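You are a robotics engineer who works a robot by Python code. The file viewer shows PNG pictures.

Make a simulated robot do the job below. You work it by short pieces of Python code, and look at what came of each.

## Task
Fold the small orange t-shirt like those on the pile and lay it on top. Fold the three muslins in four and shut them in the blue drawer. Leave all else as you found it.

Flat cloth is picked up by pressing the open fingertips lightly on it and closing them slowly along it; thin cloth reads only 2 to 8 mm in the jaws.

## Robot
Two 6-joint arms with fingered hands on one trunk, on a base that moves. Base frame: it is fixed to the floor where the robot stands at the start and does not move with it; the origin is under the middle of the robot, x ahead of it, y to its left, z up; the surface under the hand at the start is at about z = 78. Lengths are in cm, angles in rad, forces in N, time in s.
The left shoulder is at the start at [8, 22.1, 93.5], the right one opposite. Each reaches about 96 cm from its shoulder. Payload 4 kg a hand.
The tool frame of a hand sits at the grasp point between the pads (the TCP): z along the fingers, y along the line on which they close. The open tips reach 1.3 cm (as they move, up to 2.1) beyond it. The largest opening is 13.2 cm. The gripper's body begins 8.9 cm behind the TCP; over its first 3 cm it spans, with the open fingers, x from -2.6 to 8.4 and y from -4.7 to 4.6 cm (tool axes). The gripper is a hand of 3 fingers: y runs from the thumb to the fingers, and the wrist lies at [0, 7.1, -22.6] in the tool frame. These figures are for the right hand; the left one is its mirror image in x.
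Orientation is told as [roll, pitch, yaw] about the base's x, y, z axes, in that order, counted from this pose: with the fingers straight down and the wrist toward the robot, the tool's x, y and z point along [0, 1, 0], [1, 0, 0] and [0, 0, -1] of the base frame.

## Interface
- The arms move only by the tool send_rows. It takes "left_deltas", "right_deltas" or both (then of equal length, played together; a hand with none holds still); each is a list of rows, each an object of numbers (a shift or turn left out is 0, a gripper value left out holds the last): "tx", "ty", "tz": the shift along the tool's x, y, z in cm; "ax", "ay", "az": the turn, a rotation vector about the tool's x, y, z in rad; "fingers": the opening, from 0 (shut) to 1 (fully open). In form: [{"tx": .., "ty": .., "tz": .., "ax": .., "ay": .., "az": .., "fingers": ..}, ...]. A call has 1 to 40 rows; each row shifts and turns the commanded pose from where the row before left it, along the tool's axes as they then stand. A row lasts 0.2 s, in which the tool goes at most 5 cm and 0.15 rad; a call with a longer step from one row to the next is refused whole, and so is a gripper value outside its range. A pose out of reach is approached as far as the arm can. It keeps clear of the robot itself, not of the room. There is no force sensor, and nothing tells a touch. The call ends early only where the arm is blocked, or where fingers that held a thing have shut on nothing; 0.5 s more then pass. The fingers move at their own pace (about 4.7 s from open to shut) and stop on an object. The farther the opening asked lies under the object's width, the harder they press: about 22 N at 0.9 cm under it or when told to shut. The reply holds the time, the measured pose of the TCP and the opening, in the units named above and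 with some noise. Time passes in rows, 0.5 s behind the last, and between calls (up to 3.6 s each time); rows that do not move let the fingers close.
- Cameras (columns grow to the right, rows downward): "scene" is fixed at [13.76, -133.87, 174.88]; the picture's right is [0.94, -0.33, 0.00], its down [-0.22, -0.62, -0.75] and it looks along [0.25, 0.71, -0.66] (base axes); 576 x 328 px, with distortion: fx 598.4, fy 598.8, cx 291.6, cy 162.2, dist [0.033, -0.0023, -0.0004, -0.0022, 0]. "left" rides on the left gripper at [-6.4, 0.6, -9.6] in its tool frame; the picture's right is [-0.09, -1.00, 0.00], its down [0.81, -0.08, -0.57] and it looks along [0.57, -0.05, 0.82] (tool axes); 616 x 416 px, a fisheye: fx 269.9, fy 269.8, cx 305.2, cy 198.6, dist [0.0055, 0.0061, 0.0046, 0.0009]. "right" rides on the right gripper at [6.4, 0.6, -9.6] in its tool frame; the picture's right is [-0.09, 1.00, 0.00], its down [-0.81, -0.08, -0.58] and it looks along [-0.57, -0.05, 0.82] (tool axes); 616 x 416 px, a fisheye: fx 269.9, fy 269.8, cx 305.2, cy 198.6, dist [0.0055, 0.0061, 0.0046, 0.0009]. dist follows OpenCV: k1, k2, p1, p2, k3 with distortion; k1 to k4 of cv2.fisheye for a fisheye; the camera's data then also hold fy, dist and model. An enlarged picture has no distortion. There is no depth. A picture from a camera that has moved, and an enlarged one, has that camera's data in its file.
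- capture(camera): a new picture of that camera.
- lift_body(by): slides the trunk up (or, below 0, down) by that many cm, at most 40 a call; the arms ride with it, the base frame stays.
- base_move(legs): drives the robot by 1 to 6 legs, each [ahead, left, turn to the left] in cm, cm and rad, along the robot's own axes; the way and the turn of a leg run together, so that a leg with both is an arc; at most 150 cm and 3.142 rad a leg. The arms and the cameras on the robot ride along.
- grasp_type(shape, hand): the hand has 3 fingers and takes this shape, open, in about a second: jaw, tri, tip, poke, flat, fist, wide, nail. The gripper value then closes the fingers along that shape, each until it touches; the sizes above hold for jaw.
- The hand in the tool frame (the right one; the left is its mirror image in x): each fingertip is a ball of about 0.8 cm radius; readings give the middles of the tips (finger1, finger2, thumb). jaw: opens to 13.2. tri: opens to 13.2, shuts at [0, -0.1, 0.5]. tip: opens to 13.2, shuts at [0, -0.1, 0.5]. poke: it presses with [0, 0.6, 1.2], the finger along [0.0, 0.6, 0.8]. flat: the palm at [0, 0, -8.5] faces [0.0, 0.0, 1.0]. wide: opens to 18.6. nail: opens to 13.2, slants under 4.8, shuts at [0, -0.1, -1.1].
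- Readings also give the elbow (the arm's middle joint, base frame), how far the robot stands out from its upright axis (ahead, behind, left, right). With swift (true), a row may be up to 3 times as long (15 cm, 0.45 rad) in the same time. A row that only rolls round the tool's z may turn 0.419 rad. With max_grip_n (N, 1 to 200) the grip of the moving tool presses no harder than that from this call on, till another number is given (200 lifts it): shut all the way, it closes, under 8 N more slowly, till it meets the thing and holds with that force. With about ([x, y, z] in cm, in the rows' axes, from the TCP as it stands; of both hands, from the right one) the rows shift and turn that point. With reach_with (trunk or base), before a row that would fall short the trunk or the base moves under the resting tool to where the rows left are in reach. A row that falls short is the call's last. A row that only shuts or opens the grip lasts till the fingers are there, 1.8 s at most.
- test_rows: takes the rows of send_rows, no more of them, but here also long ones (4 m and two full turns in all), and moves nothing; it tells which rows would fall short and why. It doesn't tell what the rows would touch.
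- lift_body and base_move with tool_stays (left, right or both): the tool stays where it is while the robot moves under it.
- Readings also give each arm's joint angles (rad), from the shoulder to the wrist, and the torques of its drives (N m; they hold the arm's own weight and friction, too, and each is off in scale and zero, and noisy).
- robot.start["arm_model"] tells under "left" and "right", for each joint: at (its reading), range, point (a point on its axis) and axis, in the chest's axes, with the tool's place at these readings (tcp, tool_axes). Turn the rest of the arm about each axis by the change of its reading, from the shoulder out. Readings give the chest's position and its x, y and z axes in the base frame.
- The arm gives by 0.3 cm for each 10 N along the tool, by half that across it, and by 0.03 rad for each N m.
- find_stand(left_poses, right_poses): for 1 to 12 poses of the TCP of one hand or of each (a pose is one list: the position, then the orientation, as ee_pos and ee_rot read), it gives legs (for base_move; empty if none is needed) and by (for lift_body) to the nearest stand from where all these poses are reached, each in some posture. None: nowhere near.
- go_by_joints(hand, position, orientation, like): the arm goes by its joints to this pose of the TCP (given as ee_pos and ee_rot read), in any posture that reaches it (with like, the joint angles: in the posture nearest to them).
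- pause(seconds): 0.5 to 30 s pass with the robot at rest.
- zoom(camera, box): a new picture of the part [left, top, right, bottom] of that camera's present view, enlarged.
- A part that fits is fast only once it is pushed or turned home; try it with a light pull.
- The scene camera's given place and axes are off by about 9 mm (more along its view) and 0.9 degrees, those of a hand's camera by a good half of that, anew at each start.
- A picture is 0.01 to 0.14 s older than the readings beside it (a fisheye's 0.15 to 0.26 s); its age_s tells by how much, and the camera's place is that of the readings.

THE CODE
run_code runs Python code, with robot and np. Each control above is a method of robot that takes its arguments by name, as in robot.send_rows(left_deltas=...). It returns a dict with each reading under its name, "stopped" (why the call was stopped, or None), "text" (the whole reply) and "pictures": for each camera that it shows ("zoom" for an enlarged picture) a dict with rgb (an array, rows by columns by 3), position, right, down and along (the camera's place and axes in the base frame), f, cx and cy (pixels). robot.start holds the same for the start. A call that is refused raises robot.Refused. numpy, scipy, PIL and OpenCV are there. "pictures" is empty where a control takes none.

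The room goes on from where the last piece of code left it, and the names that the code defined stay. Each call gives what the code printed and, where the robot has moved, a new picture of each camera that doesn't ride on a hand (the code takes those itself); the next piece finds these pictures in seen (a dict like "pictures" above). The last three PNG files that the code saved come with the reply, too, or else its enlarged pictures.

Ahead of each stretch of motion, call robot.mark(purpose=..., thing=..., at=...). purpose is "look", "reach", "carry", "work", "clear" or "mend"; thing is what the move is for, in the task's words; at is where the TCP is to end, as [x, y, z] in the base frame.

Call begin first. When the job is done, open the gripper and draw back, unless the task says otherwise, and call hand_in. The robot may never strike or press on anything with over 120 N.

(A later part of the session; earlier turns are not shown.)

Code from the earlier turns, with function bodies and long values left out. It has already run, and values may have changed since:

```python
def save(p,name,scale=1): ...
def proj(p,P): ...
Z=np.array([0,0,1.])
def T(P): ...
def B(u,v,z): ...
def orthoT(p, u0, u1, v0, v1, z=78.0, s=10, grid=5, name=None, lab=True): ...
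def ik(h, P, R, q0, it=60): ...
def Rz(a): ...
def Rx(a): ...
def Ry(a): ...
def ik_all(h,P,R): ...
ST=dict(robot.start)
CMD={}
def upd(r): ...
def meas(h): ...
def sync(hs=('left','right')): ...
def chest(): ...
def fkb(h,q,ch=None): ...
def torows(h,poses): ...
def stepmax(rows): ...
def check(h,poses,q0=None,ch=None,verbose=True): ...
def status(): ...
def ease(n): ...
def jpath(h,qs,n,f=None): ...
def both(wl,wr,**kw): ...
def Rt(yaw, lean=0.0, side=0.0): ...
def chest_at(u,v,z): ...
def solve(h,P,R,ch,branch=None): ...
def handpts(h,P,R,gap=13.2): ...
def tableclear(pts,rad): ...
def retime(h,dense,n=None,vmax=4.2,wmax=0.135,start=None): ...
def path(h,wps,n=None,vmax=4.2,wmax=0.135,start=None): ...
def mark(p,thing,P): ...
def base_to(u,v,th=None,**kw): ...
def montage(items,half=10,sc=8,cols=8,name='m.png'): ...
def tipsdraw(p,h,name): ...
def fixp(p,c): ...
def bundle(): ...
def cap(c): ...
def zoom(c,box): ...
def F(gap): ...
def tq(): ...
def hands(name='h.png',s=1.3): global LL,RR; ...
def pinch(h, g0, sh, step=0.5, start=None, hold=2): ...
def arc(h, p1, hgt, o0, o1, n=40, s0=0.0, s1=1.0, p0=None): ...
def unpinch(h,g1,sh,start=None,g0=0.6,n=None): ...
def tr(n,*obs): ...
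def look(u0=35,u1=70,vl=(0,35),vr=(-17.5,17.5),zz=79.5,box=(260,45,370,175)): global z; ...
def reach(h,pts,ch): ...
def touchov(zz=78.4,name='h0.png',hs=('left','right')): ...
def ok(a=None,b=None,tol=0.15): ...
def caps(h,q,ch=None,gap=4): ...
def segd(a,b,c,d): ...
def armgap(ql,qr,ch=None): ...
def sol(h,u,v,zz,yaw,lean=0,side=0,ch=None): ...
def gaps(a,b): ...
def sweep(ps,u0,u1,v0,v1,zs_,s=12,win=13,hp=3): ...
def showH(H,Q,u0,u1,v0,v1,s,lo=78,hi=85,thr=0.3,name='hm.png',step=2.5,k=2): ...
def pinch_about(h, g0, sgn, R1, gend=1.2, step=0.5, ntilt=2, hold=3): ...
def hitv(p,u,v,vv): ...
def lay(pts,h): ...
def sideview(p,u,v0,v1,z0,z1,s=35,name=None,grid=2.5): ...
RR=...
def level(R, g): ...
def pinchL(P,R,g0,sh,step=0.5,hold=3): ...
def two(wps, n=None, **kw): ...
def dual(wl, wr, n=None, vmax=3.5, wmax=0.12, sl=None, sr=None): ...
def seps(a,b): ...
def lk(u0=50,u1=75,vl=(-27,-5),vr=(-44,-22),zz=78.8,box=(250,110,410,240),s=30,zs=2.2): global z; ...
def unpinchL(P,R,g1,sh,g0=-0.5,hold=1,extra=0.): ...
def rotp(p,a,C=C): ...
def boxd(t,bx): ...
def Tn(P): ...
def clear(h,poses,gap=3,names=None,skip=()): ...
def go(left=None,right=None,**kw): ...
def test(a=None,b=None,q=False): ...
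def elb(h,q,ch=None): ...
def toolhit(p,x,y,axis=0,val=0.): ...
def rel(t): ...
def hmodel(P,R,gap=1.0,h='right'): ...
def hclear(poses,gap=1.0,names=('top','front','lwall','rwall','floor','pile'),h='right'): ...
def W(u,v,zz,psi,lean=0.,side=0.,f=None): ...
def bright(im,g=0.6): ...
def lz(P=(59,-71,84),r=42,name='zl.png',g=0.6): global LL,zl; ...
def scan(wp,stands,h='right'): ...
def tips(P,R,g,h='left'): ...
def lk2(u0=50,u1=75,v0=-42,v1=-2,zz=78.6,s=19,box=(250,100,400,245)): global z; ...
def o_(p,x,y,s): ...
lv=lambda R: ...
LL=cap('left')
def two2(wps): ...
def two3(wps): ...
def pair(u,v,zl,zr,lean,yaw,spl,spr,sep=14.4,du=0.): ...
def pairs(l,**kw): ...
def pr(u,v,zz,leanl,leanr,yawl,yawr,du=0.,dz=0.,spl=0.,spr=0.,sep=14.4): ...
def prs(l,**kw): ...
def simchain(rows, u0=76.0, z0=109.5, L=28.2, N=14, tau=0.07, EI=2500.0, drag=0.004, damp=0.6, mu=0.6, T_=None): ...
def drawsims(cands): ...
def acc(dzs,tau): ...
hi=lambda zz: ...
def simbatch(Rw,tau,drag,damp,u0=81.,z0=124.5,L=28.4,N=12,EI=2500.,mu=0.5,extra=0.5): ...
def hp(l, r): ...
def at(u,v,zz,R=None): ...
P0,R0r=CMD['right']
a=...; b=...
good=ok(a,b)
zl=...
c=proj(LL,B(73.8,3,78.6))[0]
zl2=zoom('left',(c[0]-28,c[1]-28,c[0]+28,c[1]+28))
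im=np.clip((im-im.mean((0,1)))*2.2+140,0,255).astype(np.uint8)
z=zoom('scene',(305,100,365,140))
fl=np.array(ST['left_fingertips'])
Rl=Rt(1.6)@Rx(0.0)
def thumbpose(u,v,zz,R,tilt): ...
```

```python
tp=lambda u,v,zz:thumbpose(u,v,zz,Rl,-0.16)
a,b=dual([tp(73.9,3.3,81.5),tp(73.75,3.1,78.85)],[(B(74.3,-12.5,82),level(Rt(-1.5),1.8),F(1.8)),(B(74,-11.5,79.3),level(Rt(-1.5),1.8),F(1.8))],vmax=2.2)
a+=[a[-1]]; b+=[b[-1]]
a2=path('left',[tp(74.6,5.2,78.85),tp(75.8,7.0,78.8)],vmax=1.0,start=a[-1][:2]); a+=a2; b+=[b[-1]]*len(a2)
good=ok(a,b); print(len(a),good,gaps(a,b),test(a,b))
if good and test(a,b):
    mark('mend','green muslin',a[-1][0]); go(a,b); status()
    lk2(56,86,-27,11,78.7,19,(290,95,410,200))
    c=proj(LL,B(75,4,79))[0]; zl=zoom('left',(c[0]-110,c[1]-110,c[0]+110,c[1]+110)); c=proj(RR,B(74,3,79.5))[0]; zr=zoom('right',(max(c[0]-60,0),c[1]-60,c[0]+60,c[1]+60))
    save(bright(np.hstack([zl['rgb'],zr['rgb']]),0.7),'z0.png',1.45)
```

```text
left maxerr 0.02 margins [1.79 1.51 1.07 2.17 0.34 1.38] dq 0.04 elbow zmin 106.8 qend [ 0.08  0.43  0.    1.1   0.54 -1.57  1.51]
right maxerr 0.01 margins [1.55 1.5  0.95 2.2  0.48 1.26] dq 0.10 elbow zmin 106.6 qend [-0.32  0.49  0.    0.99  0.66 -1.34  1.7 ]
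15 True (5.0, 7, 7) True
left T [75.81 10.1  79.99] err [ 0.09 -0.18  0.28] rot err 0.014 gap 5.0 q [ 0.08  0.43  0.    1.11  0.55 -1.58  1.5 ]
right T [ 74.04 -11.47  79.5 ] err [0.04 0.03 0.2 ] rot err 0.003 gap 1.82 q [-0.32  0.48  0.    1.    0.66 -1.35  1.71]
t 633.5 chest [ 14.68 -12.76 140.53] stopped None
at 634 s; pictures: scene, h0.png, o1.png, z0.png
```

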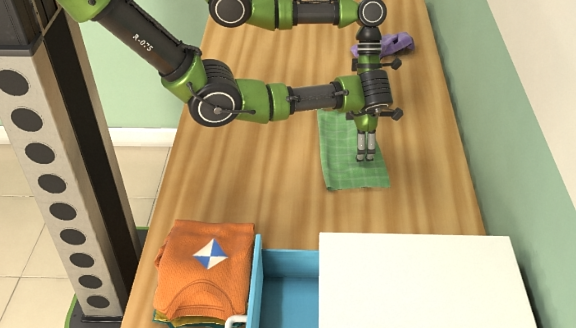

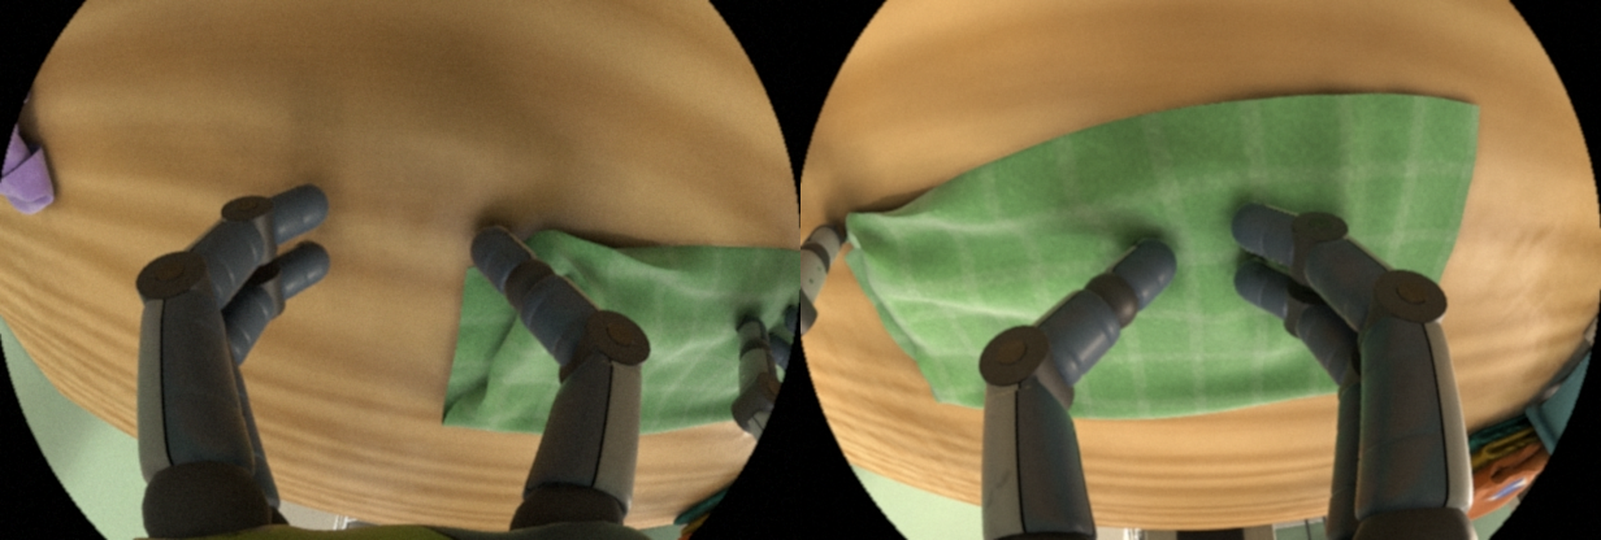

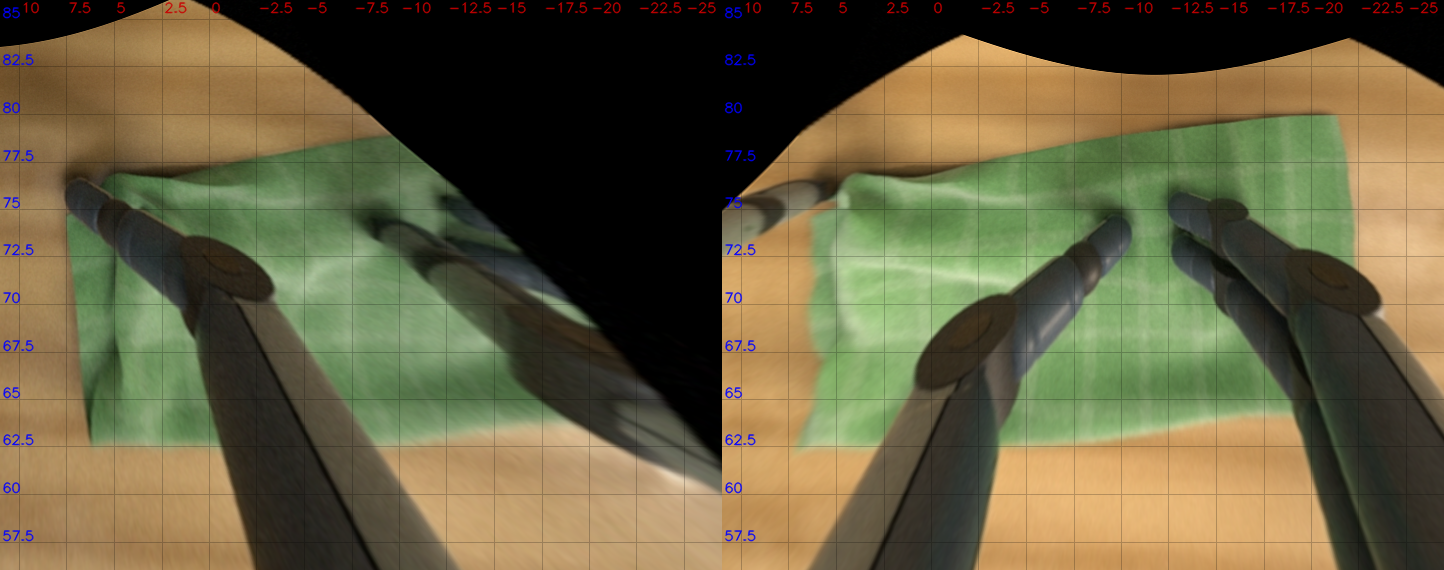

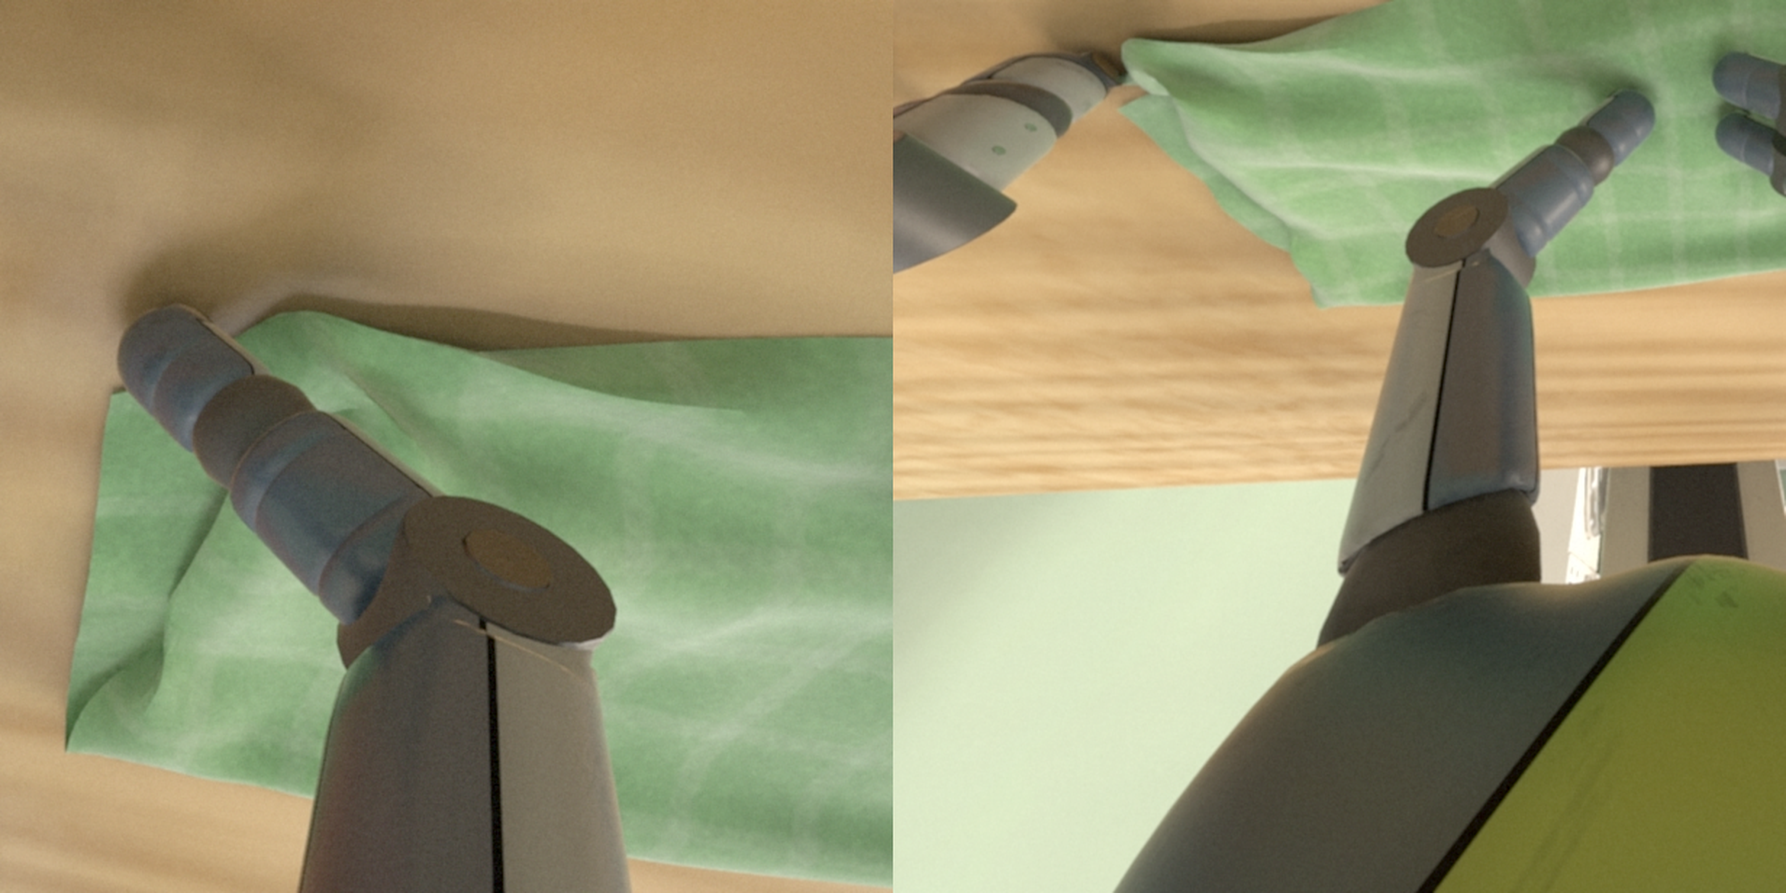

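```python
a=path('left',[tp(75.9,7.2,80.3),(B(76.5,6.2,84.5),Rt(1.6,0.03),F(5))],vmax=1.8)
print(len(a),ok(a),test(a)); mark('clear','green muslin',a[-1][0]); go(a); status()
hands('h0.png')
c=proj(LL,B(75,4,79))[0]; zl=zoom('left',(c[0]-70,c[1]-70,c[0]+70,c[1]+70)); c=proj(RR,B(75,4,79.5))[0]; zr=zoom('right',(max(c[0]-45,0),c[1]-45,c[0]+45,c[1]+45))
save(bright(np.hstack([zl['rgb'],zr['rgb']]),0.7),'z0.png',1.45)
```

```text
left maxerr 0.00 margins [1.77 1.58 1.07 2.16 0.36 1.43] dq 0.06 elbow zmin 108.0 qend [ 0.07  0.43  0.    1.23  0.7  -1.64  1.57]
6 True True
left T [76.53  6.25 84.43] err [ 0.03  0.05 -0.07] rot err 0.006 gap 5.02 q [ 0.07  0.42  0.    1.24  0.7  -1.65  1.58]
right T [ 74.08 -11.47  79.43] err [0.08 0.03 0.13] rot err 0.002 gap 2.06 q [-0.32  0.48  0.    1.    0.66 -1.35  1.71]
t 635.3 chest [ 14.82 -12.71 140.53] stopped None
at 635 s; pictures: scene, h0.png, z0.png
```

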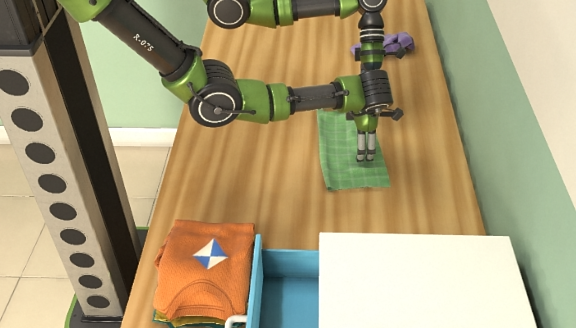

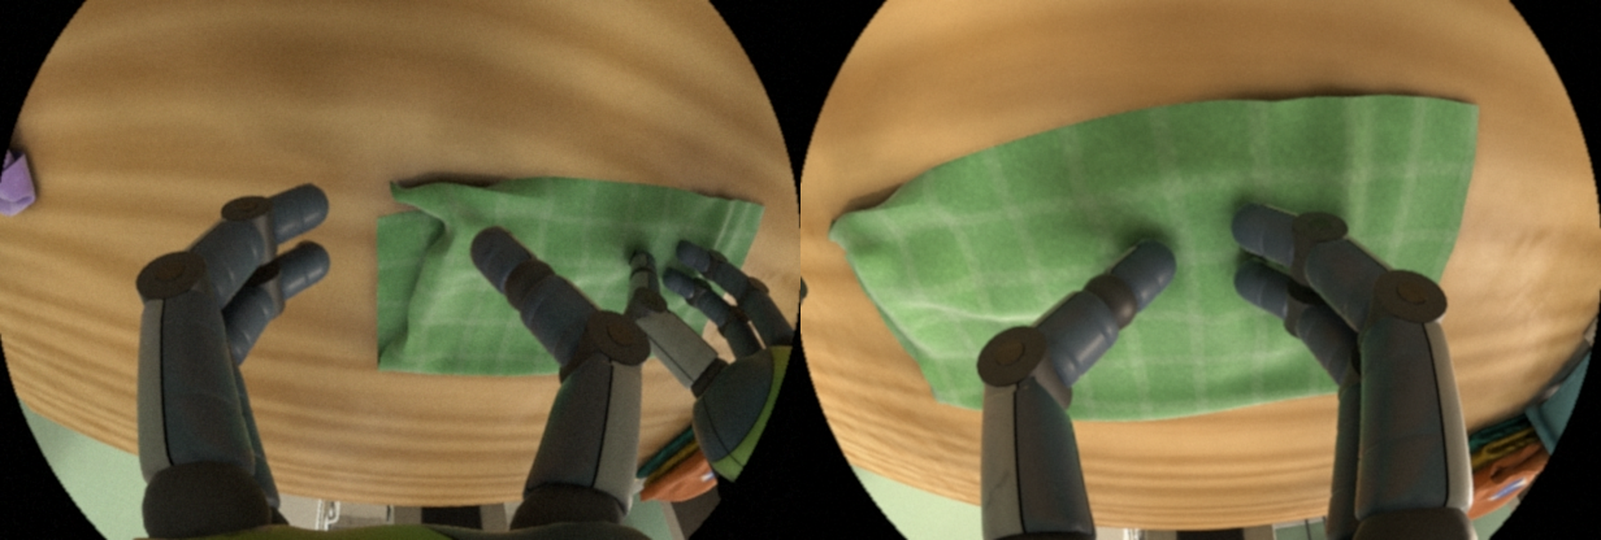

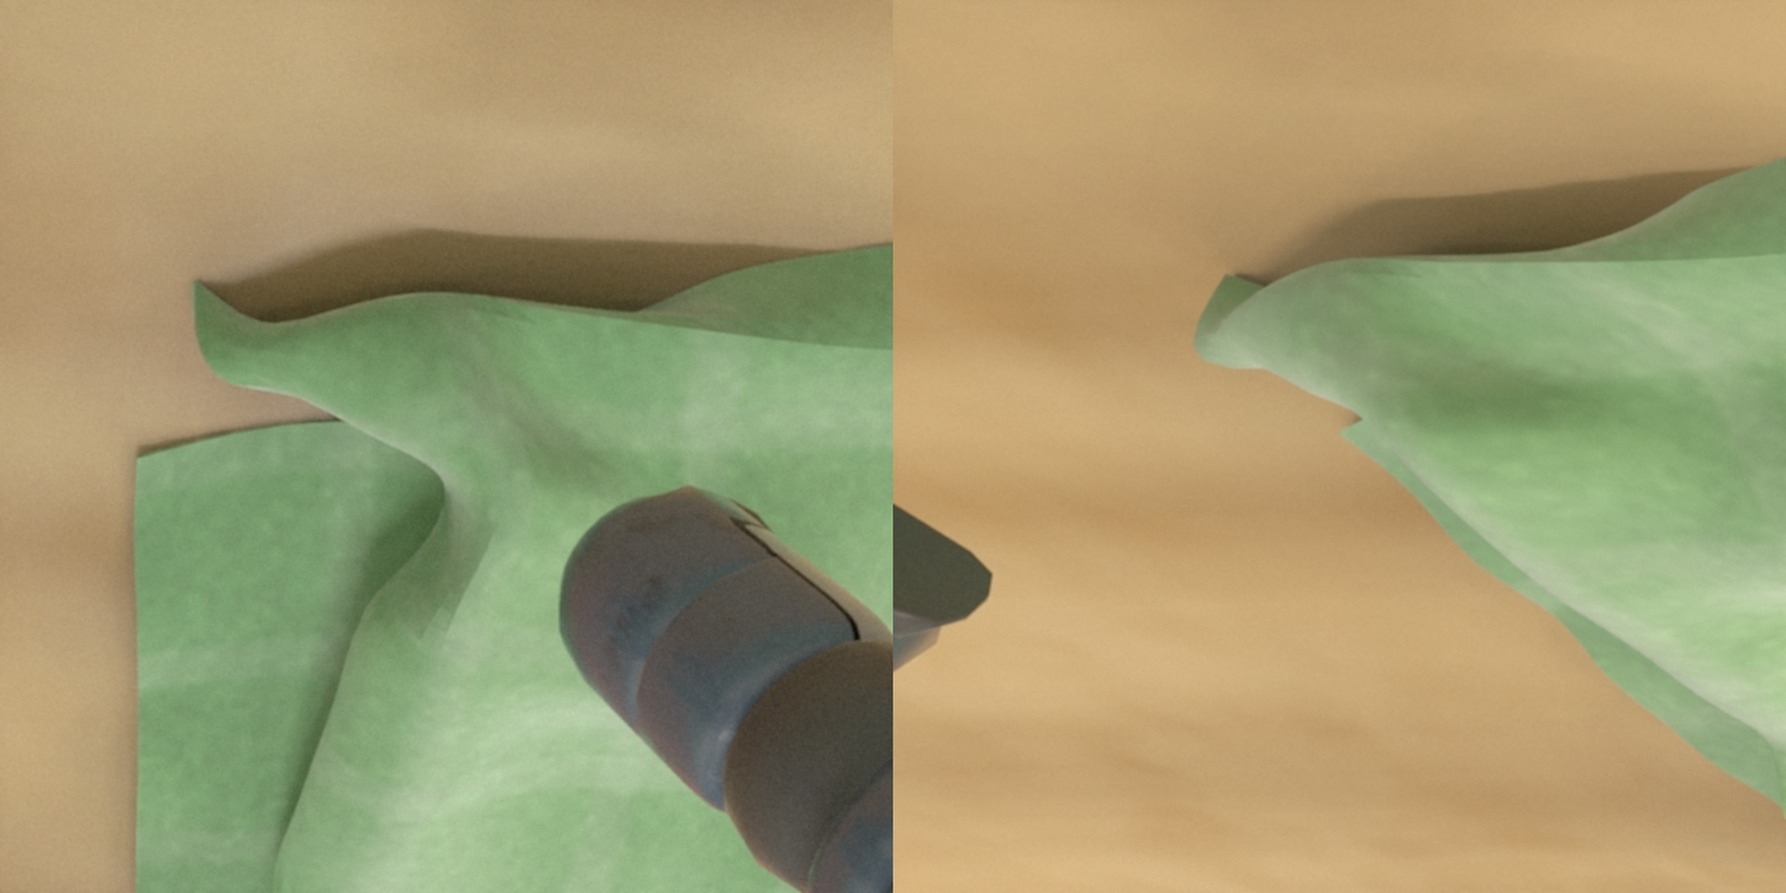

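```python
P0,R0r=CMD['right']
a,b=dual([(B(74,9,87),Rt(1.6,0.1,-0.1),F(1.5)),(B(69,14,91),Rt(1.6,0.2,-0.45),F(1.5))],[(P0+Z*2.5,R0r,F(8.5)),(B(71,-8,86),Rt(-1.49),F(8.5))],vmax=2.0)
good=ok(a,b); print(len(a),good,gaps(a,b),test(a,b))
if good and test(a,b):
    mark('reach','green muslin',b[-1][0]); go(a,b); status()
    lk2(56,86,-27,11,78.9,19,(290,95,410,200))
```

```text
left maxerr 0.01 margins [1.41 1.38 1.03 1.66 0.11 1.43] dq 0.09 elbow zmin 104.9 qend [ 0.46  0.23  0.    1.54  1.21 -1.89  1.47]
right maxerr 0.02 margins [1.49 1.56 0.96 2.2  0.52 1.11] dq 0.05 elbow zmin 107.7 qend [-0.38  0.41  0.    1.3   0.67 -1.49  1.89]
9 True (7.1, 7, 7) True
left T [69.07 14.08 90.97] err [ 0.07  0.08 -0.03] rot err 0.003 gap 1.48 q [ 0.46  0.23  0.    1.54  1.21 -1.9   1.47]
right T [71.02 -8.   86.01] err [0.02 0.   0.01] rot err 0.005 gap 8.47 q [-0.38  0.4   0.    1.31  0.66 -1.49  1.89]
t 637.7 chest [ 14.81 -12.65 140.53] stopped None
at 638 s; pictures: scene, h0.png, z0.png, o1.png
```

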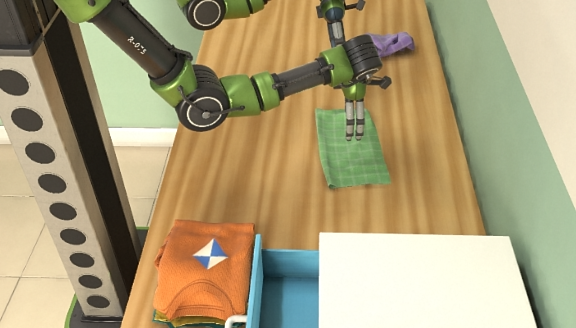

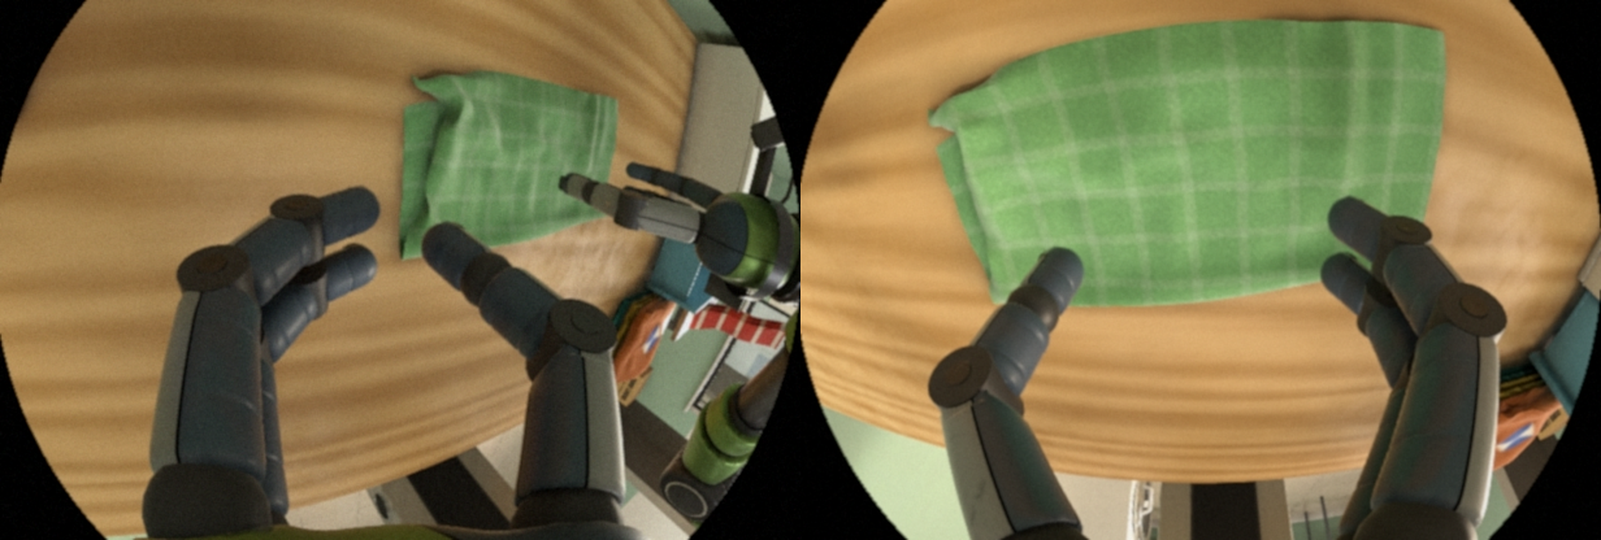

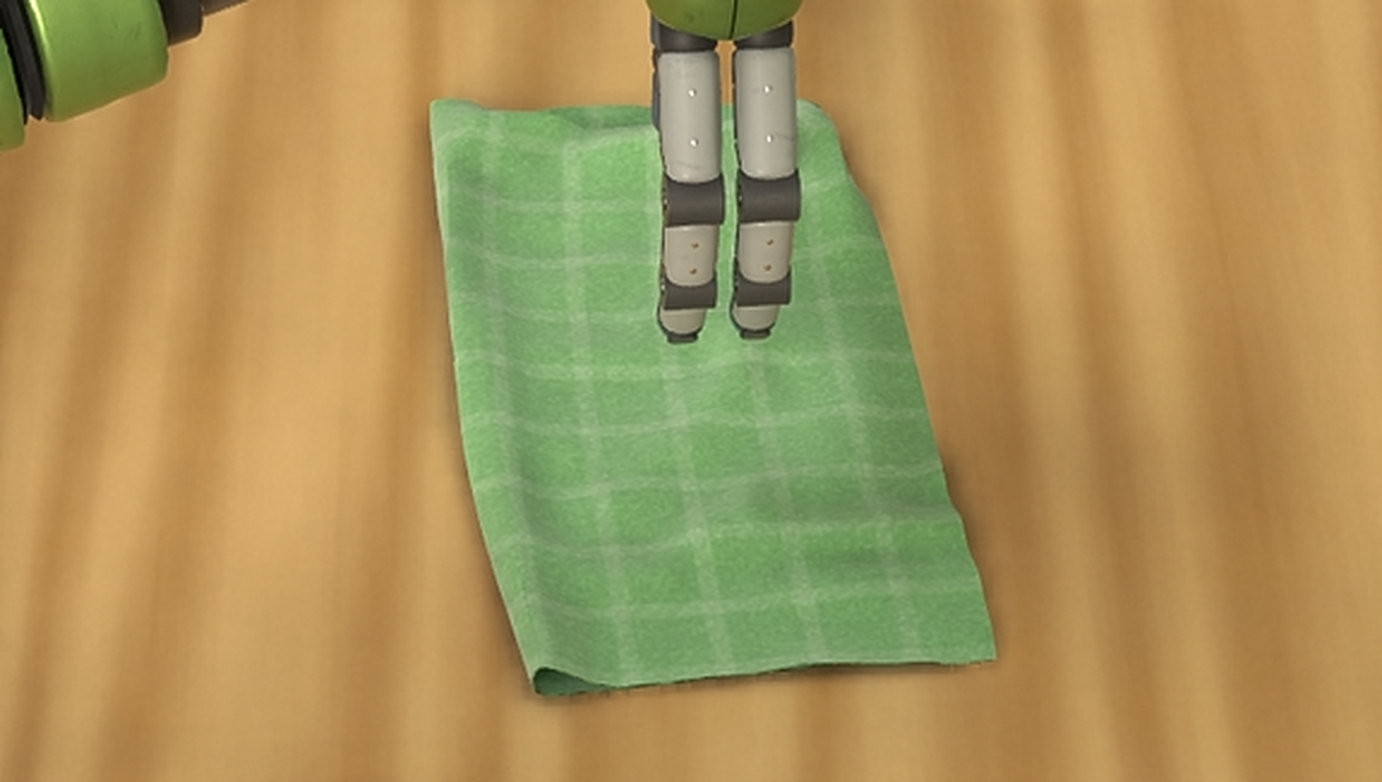

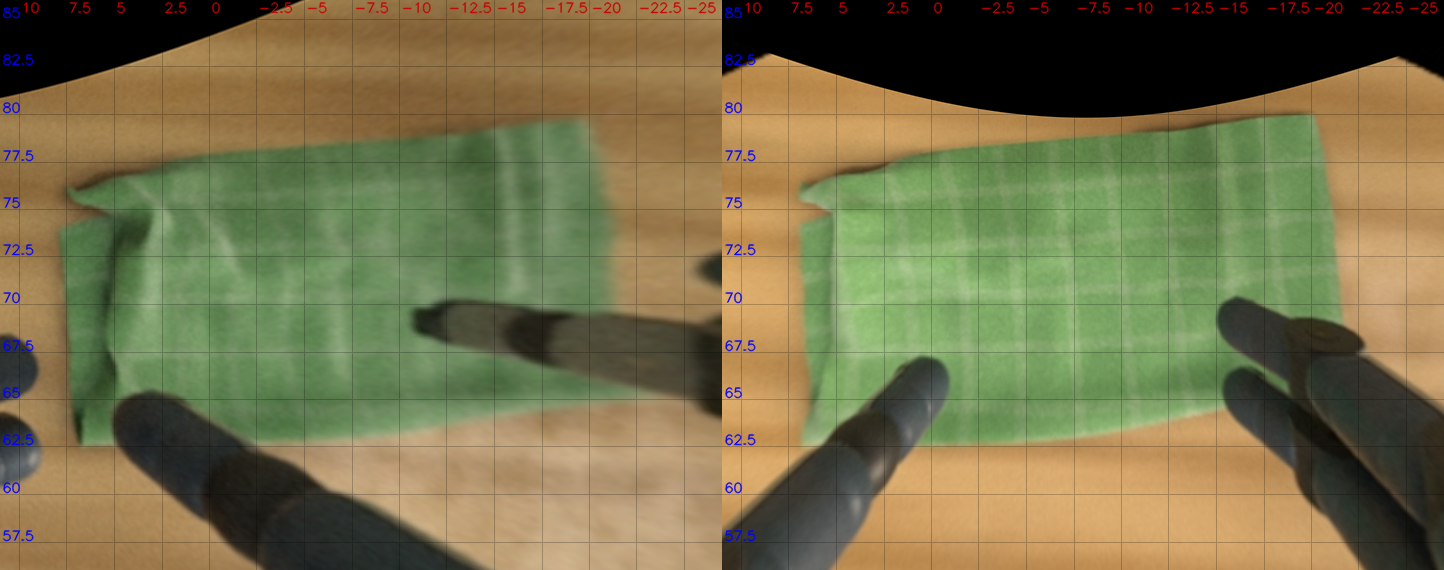

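```python
Pm=B(70.6,-7.2,79.1); Rm=Rt(-1.475)
b=path('right',[(Pm+Z*2,level(Rm,8.5),F(8.5)),(Pm,level(Rm,8.5),F(8.5))],vmax=2.4); b+=[b[-1]]+pinchL(Pm,Rm,8.5,0)
print(len(b),ok(None,b),test(None,b),gaps([CMD['left']]*len(b),b))
mark('work','green muslin',Pm); go(None,b); status()
lk2(56,86,-27,11,78.9,19,(290,95,410,200))
c=proj(RR,meas('right')[0])[0]; zr=zoom('right',(c[0]-150,c[1]-150,c[0]+150,c[1]+150)); save(bright(zr['rgb'],0.8),'zr.png',1.5)
```

```text
right maxerr 0.02 margins [1.45 1.56 1.02 2.19 0.55 1.13] dq 0.08 elbow zmin 107.7 qend [-0.42  0.44  0.    1.06  0.63 -1.32  1.79]
25 True True (12.6, 7, 3)
left T [69.04 14.1  90.96] err [ 0.04  0.1  -0.04] rot err 0.003 gap 1.48 q [ 0.46  0.23  0.    1.54  1.21 -1.9   1.47]
right T [70.59 -7.18 79.14] err [-0.01  0.02  0.04] rot err 0.006 gap 1.21 q [-0.42  0.44  0.    1.07  0.62 -1.33  1.8 ]
t 644.1 chest [ 14.78 -12.63 140.53] stopped None
at 644 s; pictures: scene, z0.png, o1.png, zr.png
```

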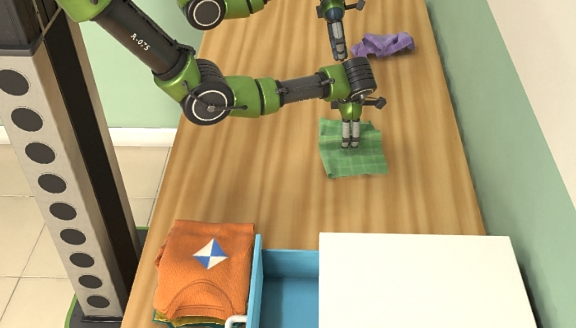

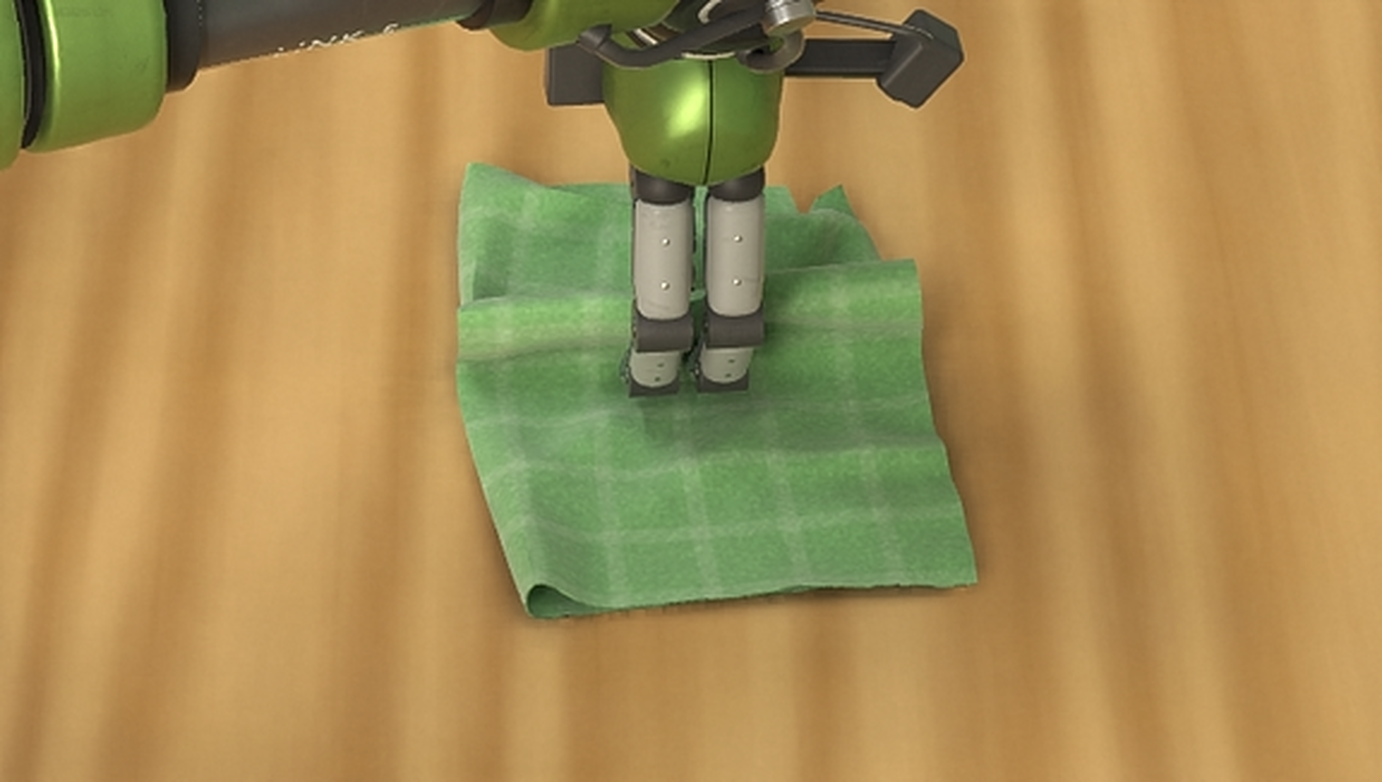

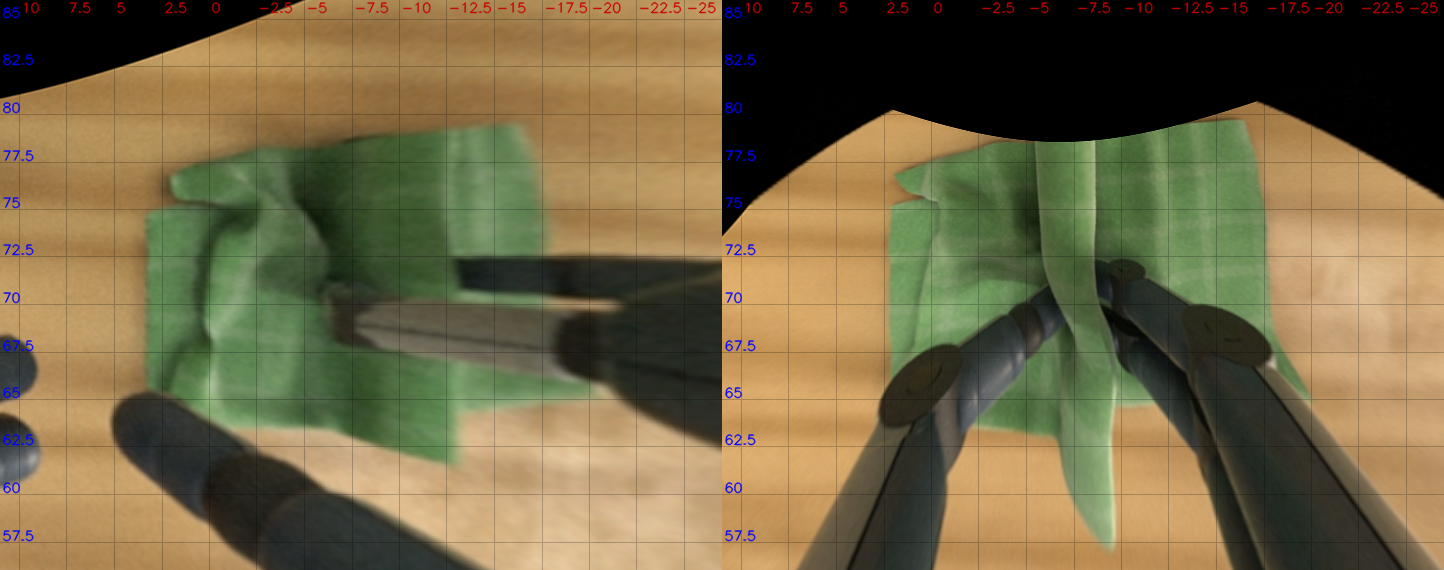

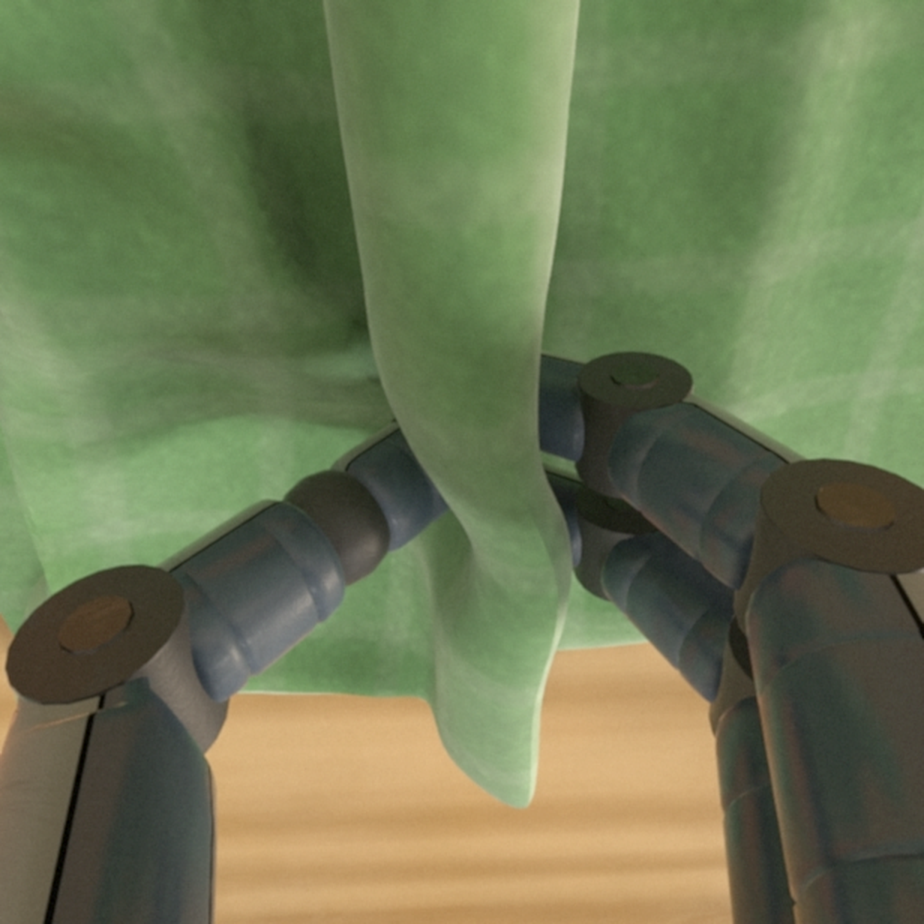

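```python
P0,R0r=CMD['right']
b=path('right',[(P0+Z*6,R0r,0.),(B(70,-8,92.5),lv(Rt(-1.55)),0.)],vmax=2.2)
print(len(b),ok(None,b),test(None,b)); mark('carry','green muslin',b[-1][0]); go(None,b); status()
hands('h0.png'); z=zoom('scene',(300,85,410,175)); save(bright(z['rgb'],0.8),'z0.png',2)
c=proj(LL,B(70,-8,87))[0]; zl=zoom('left',(c[0]-90,c[1]-90,min(c[0]+90,616),c[1]+90)); save(bright(zl['rgb'],0.7),'zl.png',1.5)
```

```text
right maxerr 0.00 margins [1.45 1.56 1.04 2.24 0.39 0.92] dq 0.07 elbow zmin 107.7 qend [-0.41  0.41  0.    1.5   0.59 -1.62  2.08]
9 True True
left T [69.05 14.1  90.95] err [ 0.05  0.1  -0.05] rot err 0.003 gap 1.48 q [ 0.46  0.23  0.    1.54  1.21 -1.9   1.47]
right T [70.   -7.99 92.45] err [ 0.    0.01 -0.05] rot err 0.004 gap 1.1 q [-0.42  0.41  0.    1.51  0.59 -1.62  2.08]
t 646.4 chest [ 14.8  -12.63 140.53] stopped None
at 647 s; pictures: scene, h0.png, z0.png, zl.png
```

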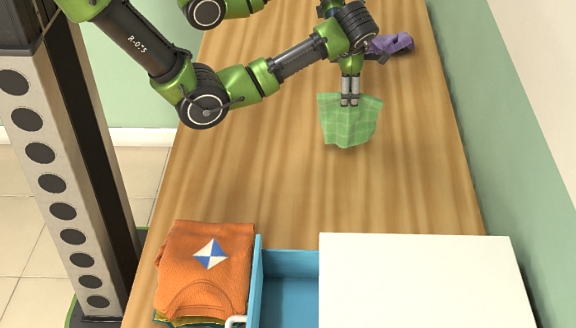

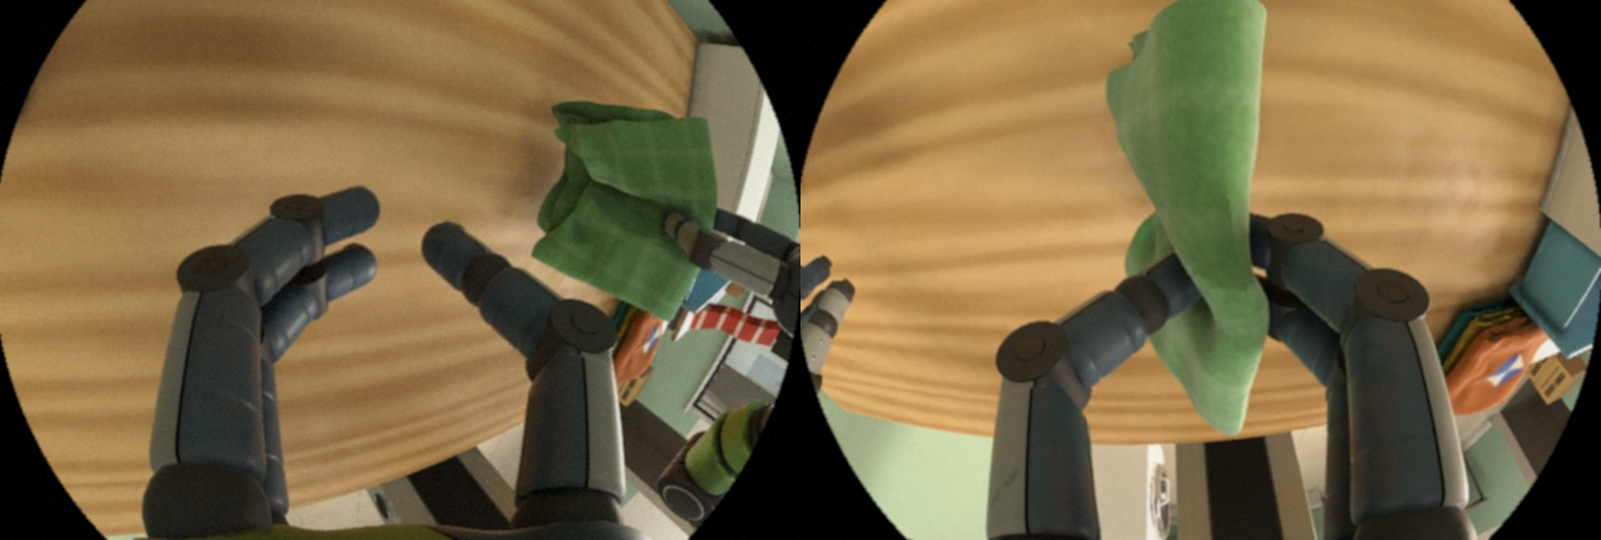

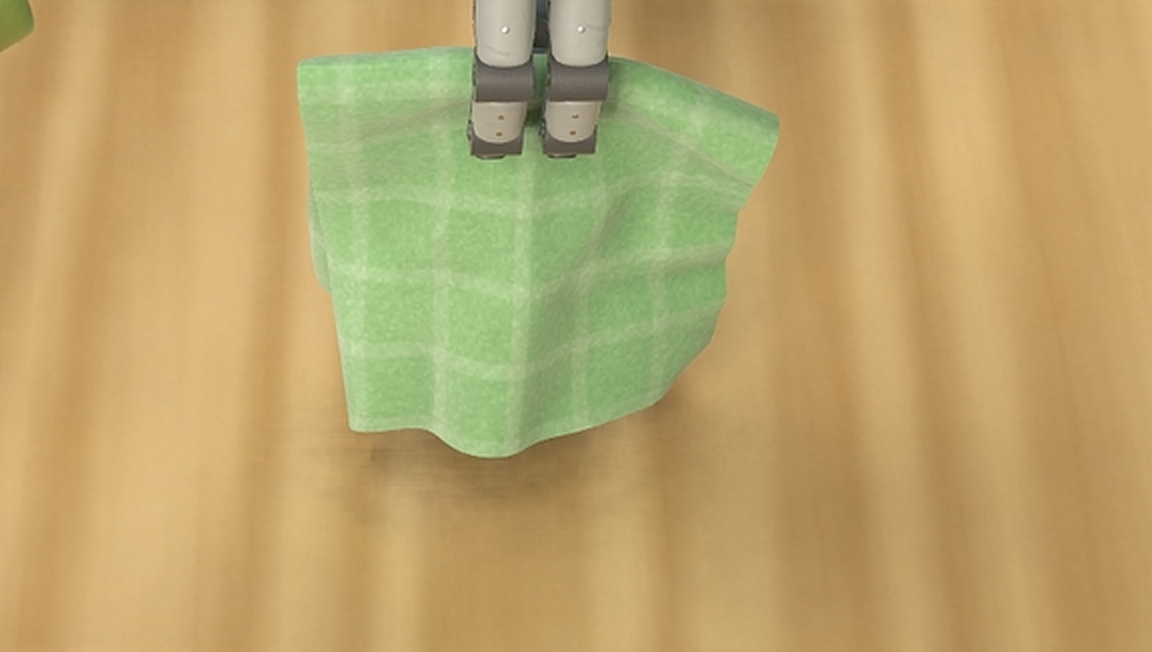

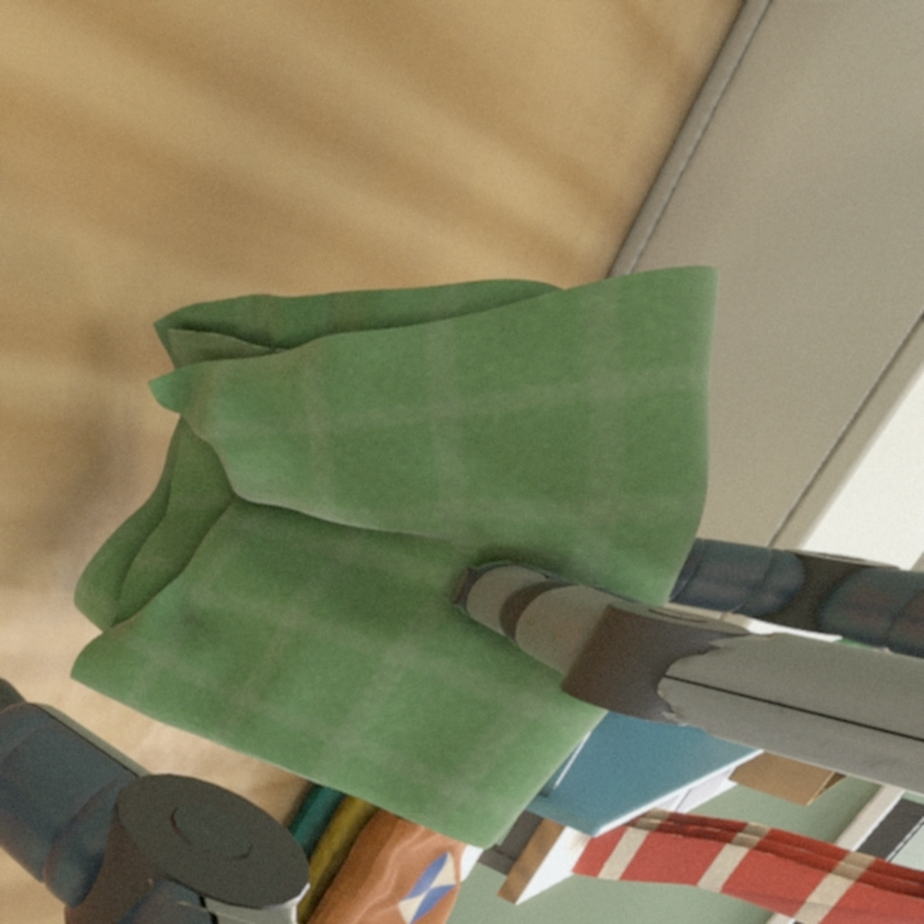

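```python
mark('carry','green muslin',B(56.1,-59,105))
upd(robot.lift_body(by=14)); sync(); base_to(11,-35); status()
wl=[(B(52.3,-27,101.5),Rt(1.5,0.3,-0.7),F(1.5))]; wr=[W(56.1,-59,105,1.3,0.03,0,0.)]
a,b=dual(wl,wr,vmax=3.2,wmax=0.12); good=ok(a,b); print(len(a),good,gaps(a,b),test(a,b),hclear(b))
if good and test(a,b):
    go(a,b); status(); hands('h0.png'); lz((57,-58,90),r=60)
    z=zoom('scene',(220,150,380,320)); save(bright(z['rgb'],0.8),'z0.png',2)
```

```text
base [ 11.45 -35.29   0.  ] hd 0.005 None
left T [ 66.06  -8.28 104.97] err [0. 0. 0.] rot err 0.000 gap 1.48 q [ 0.46  0.23  0.    1.54  1.21 -1.9   1.47]
right T [ 66.98 -30.37 106.49] err [0. 0. 0.] rot err 0.000 gap 1.09 q [-0.41  0.41  0.    1.51  0.59 -1.62  2.08]
t 651.8 chest [ 11.76 -34.96 154.55] stopped None
left maxerr 0.01 margins [1.42 0.86 0.71 1.45 0.12 1.54] dq 0.05 elbow zmin 116.9 qend [ 0.19 -0.29  0.    1.85  1.41 -1.58  1.29]
right maxerr 0.01 margins [1.46 0.96 0.39 2.28 0.39 0.25] dq 0.09 elbow zmin 116.9 qend [ 0.13 -0.19  0.    2.18  0.27 -1.31  2.76]
14 True (11.6, 7, 7) True {'top': (12.3, 8, 20), 'front': (12.5, 13, 10), 'lwall': (15.4, 9, 20), 'rwall': (31.5, 13, 0), 'floor': (23.1, 13, 10), 'pile': (17.3, 13, 10)}
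left T [ 52.33 -26.94 101.44] err [ 0.03  0.06 -0.06] rot err 0.004 gap 1.48 q [ 0.19 -0.29  0.    1.86  1.42 -1.57  1.28]
right T [ 56.19 -58.87 104.98] err [ 0.09  0.13 -0.02] rot err 0.003 gap 0.88 q [ 0.13 -0.19  0.    2.18  0.27 -1.31  2.76]
t 655.2 chest [ 11.6  -34.84 154.55] stopped None
at 655 s; pictures: scene, h0.png, zl.png, z0.png
```

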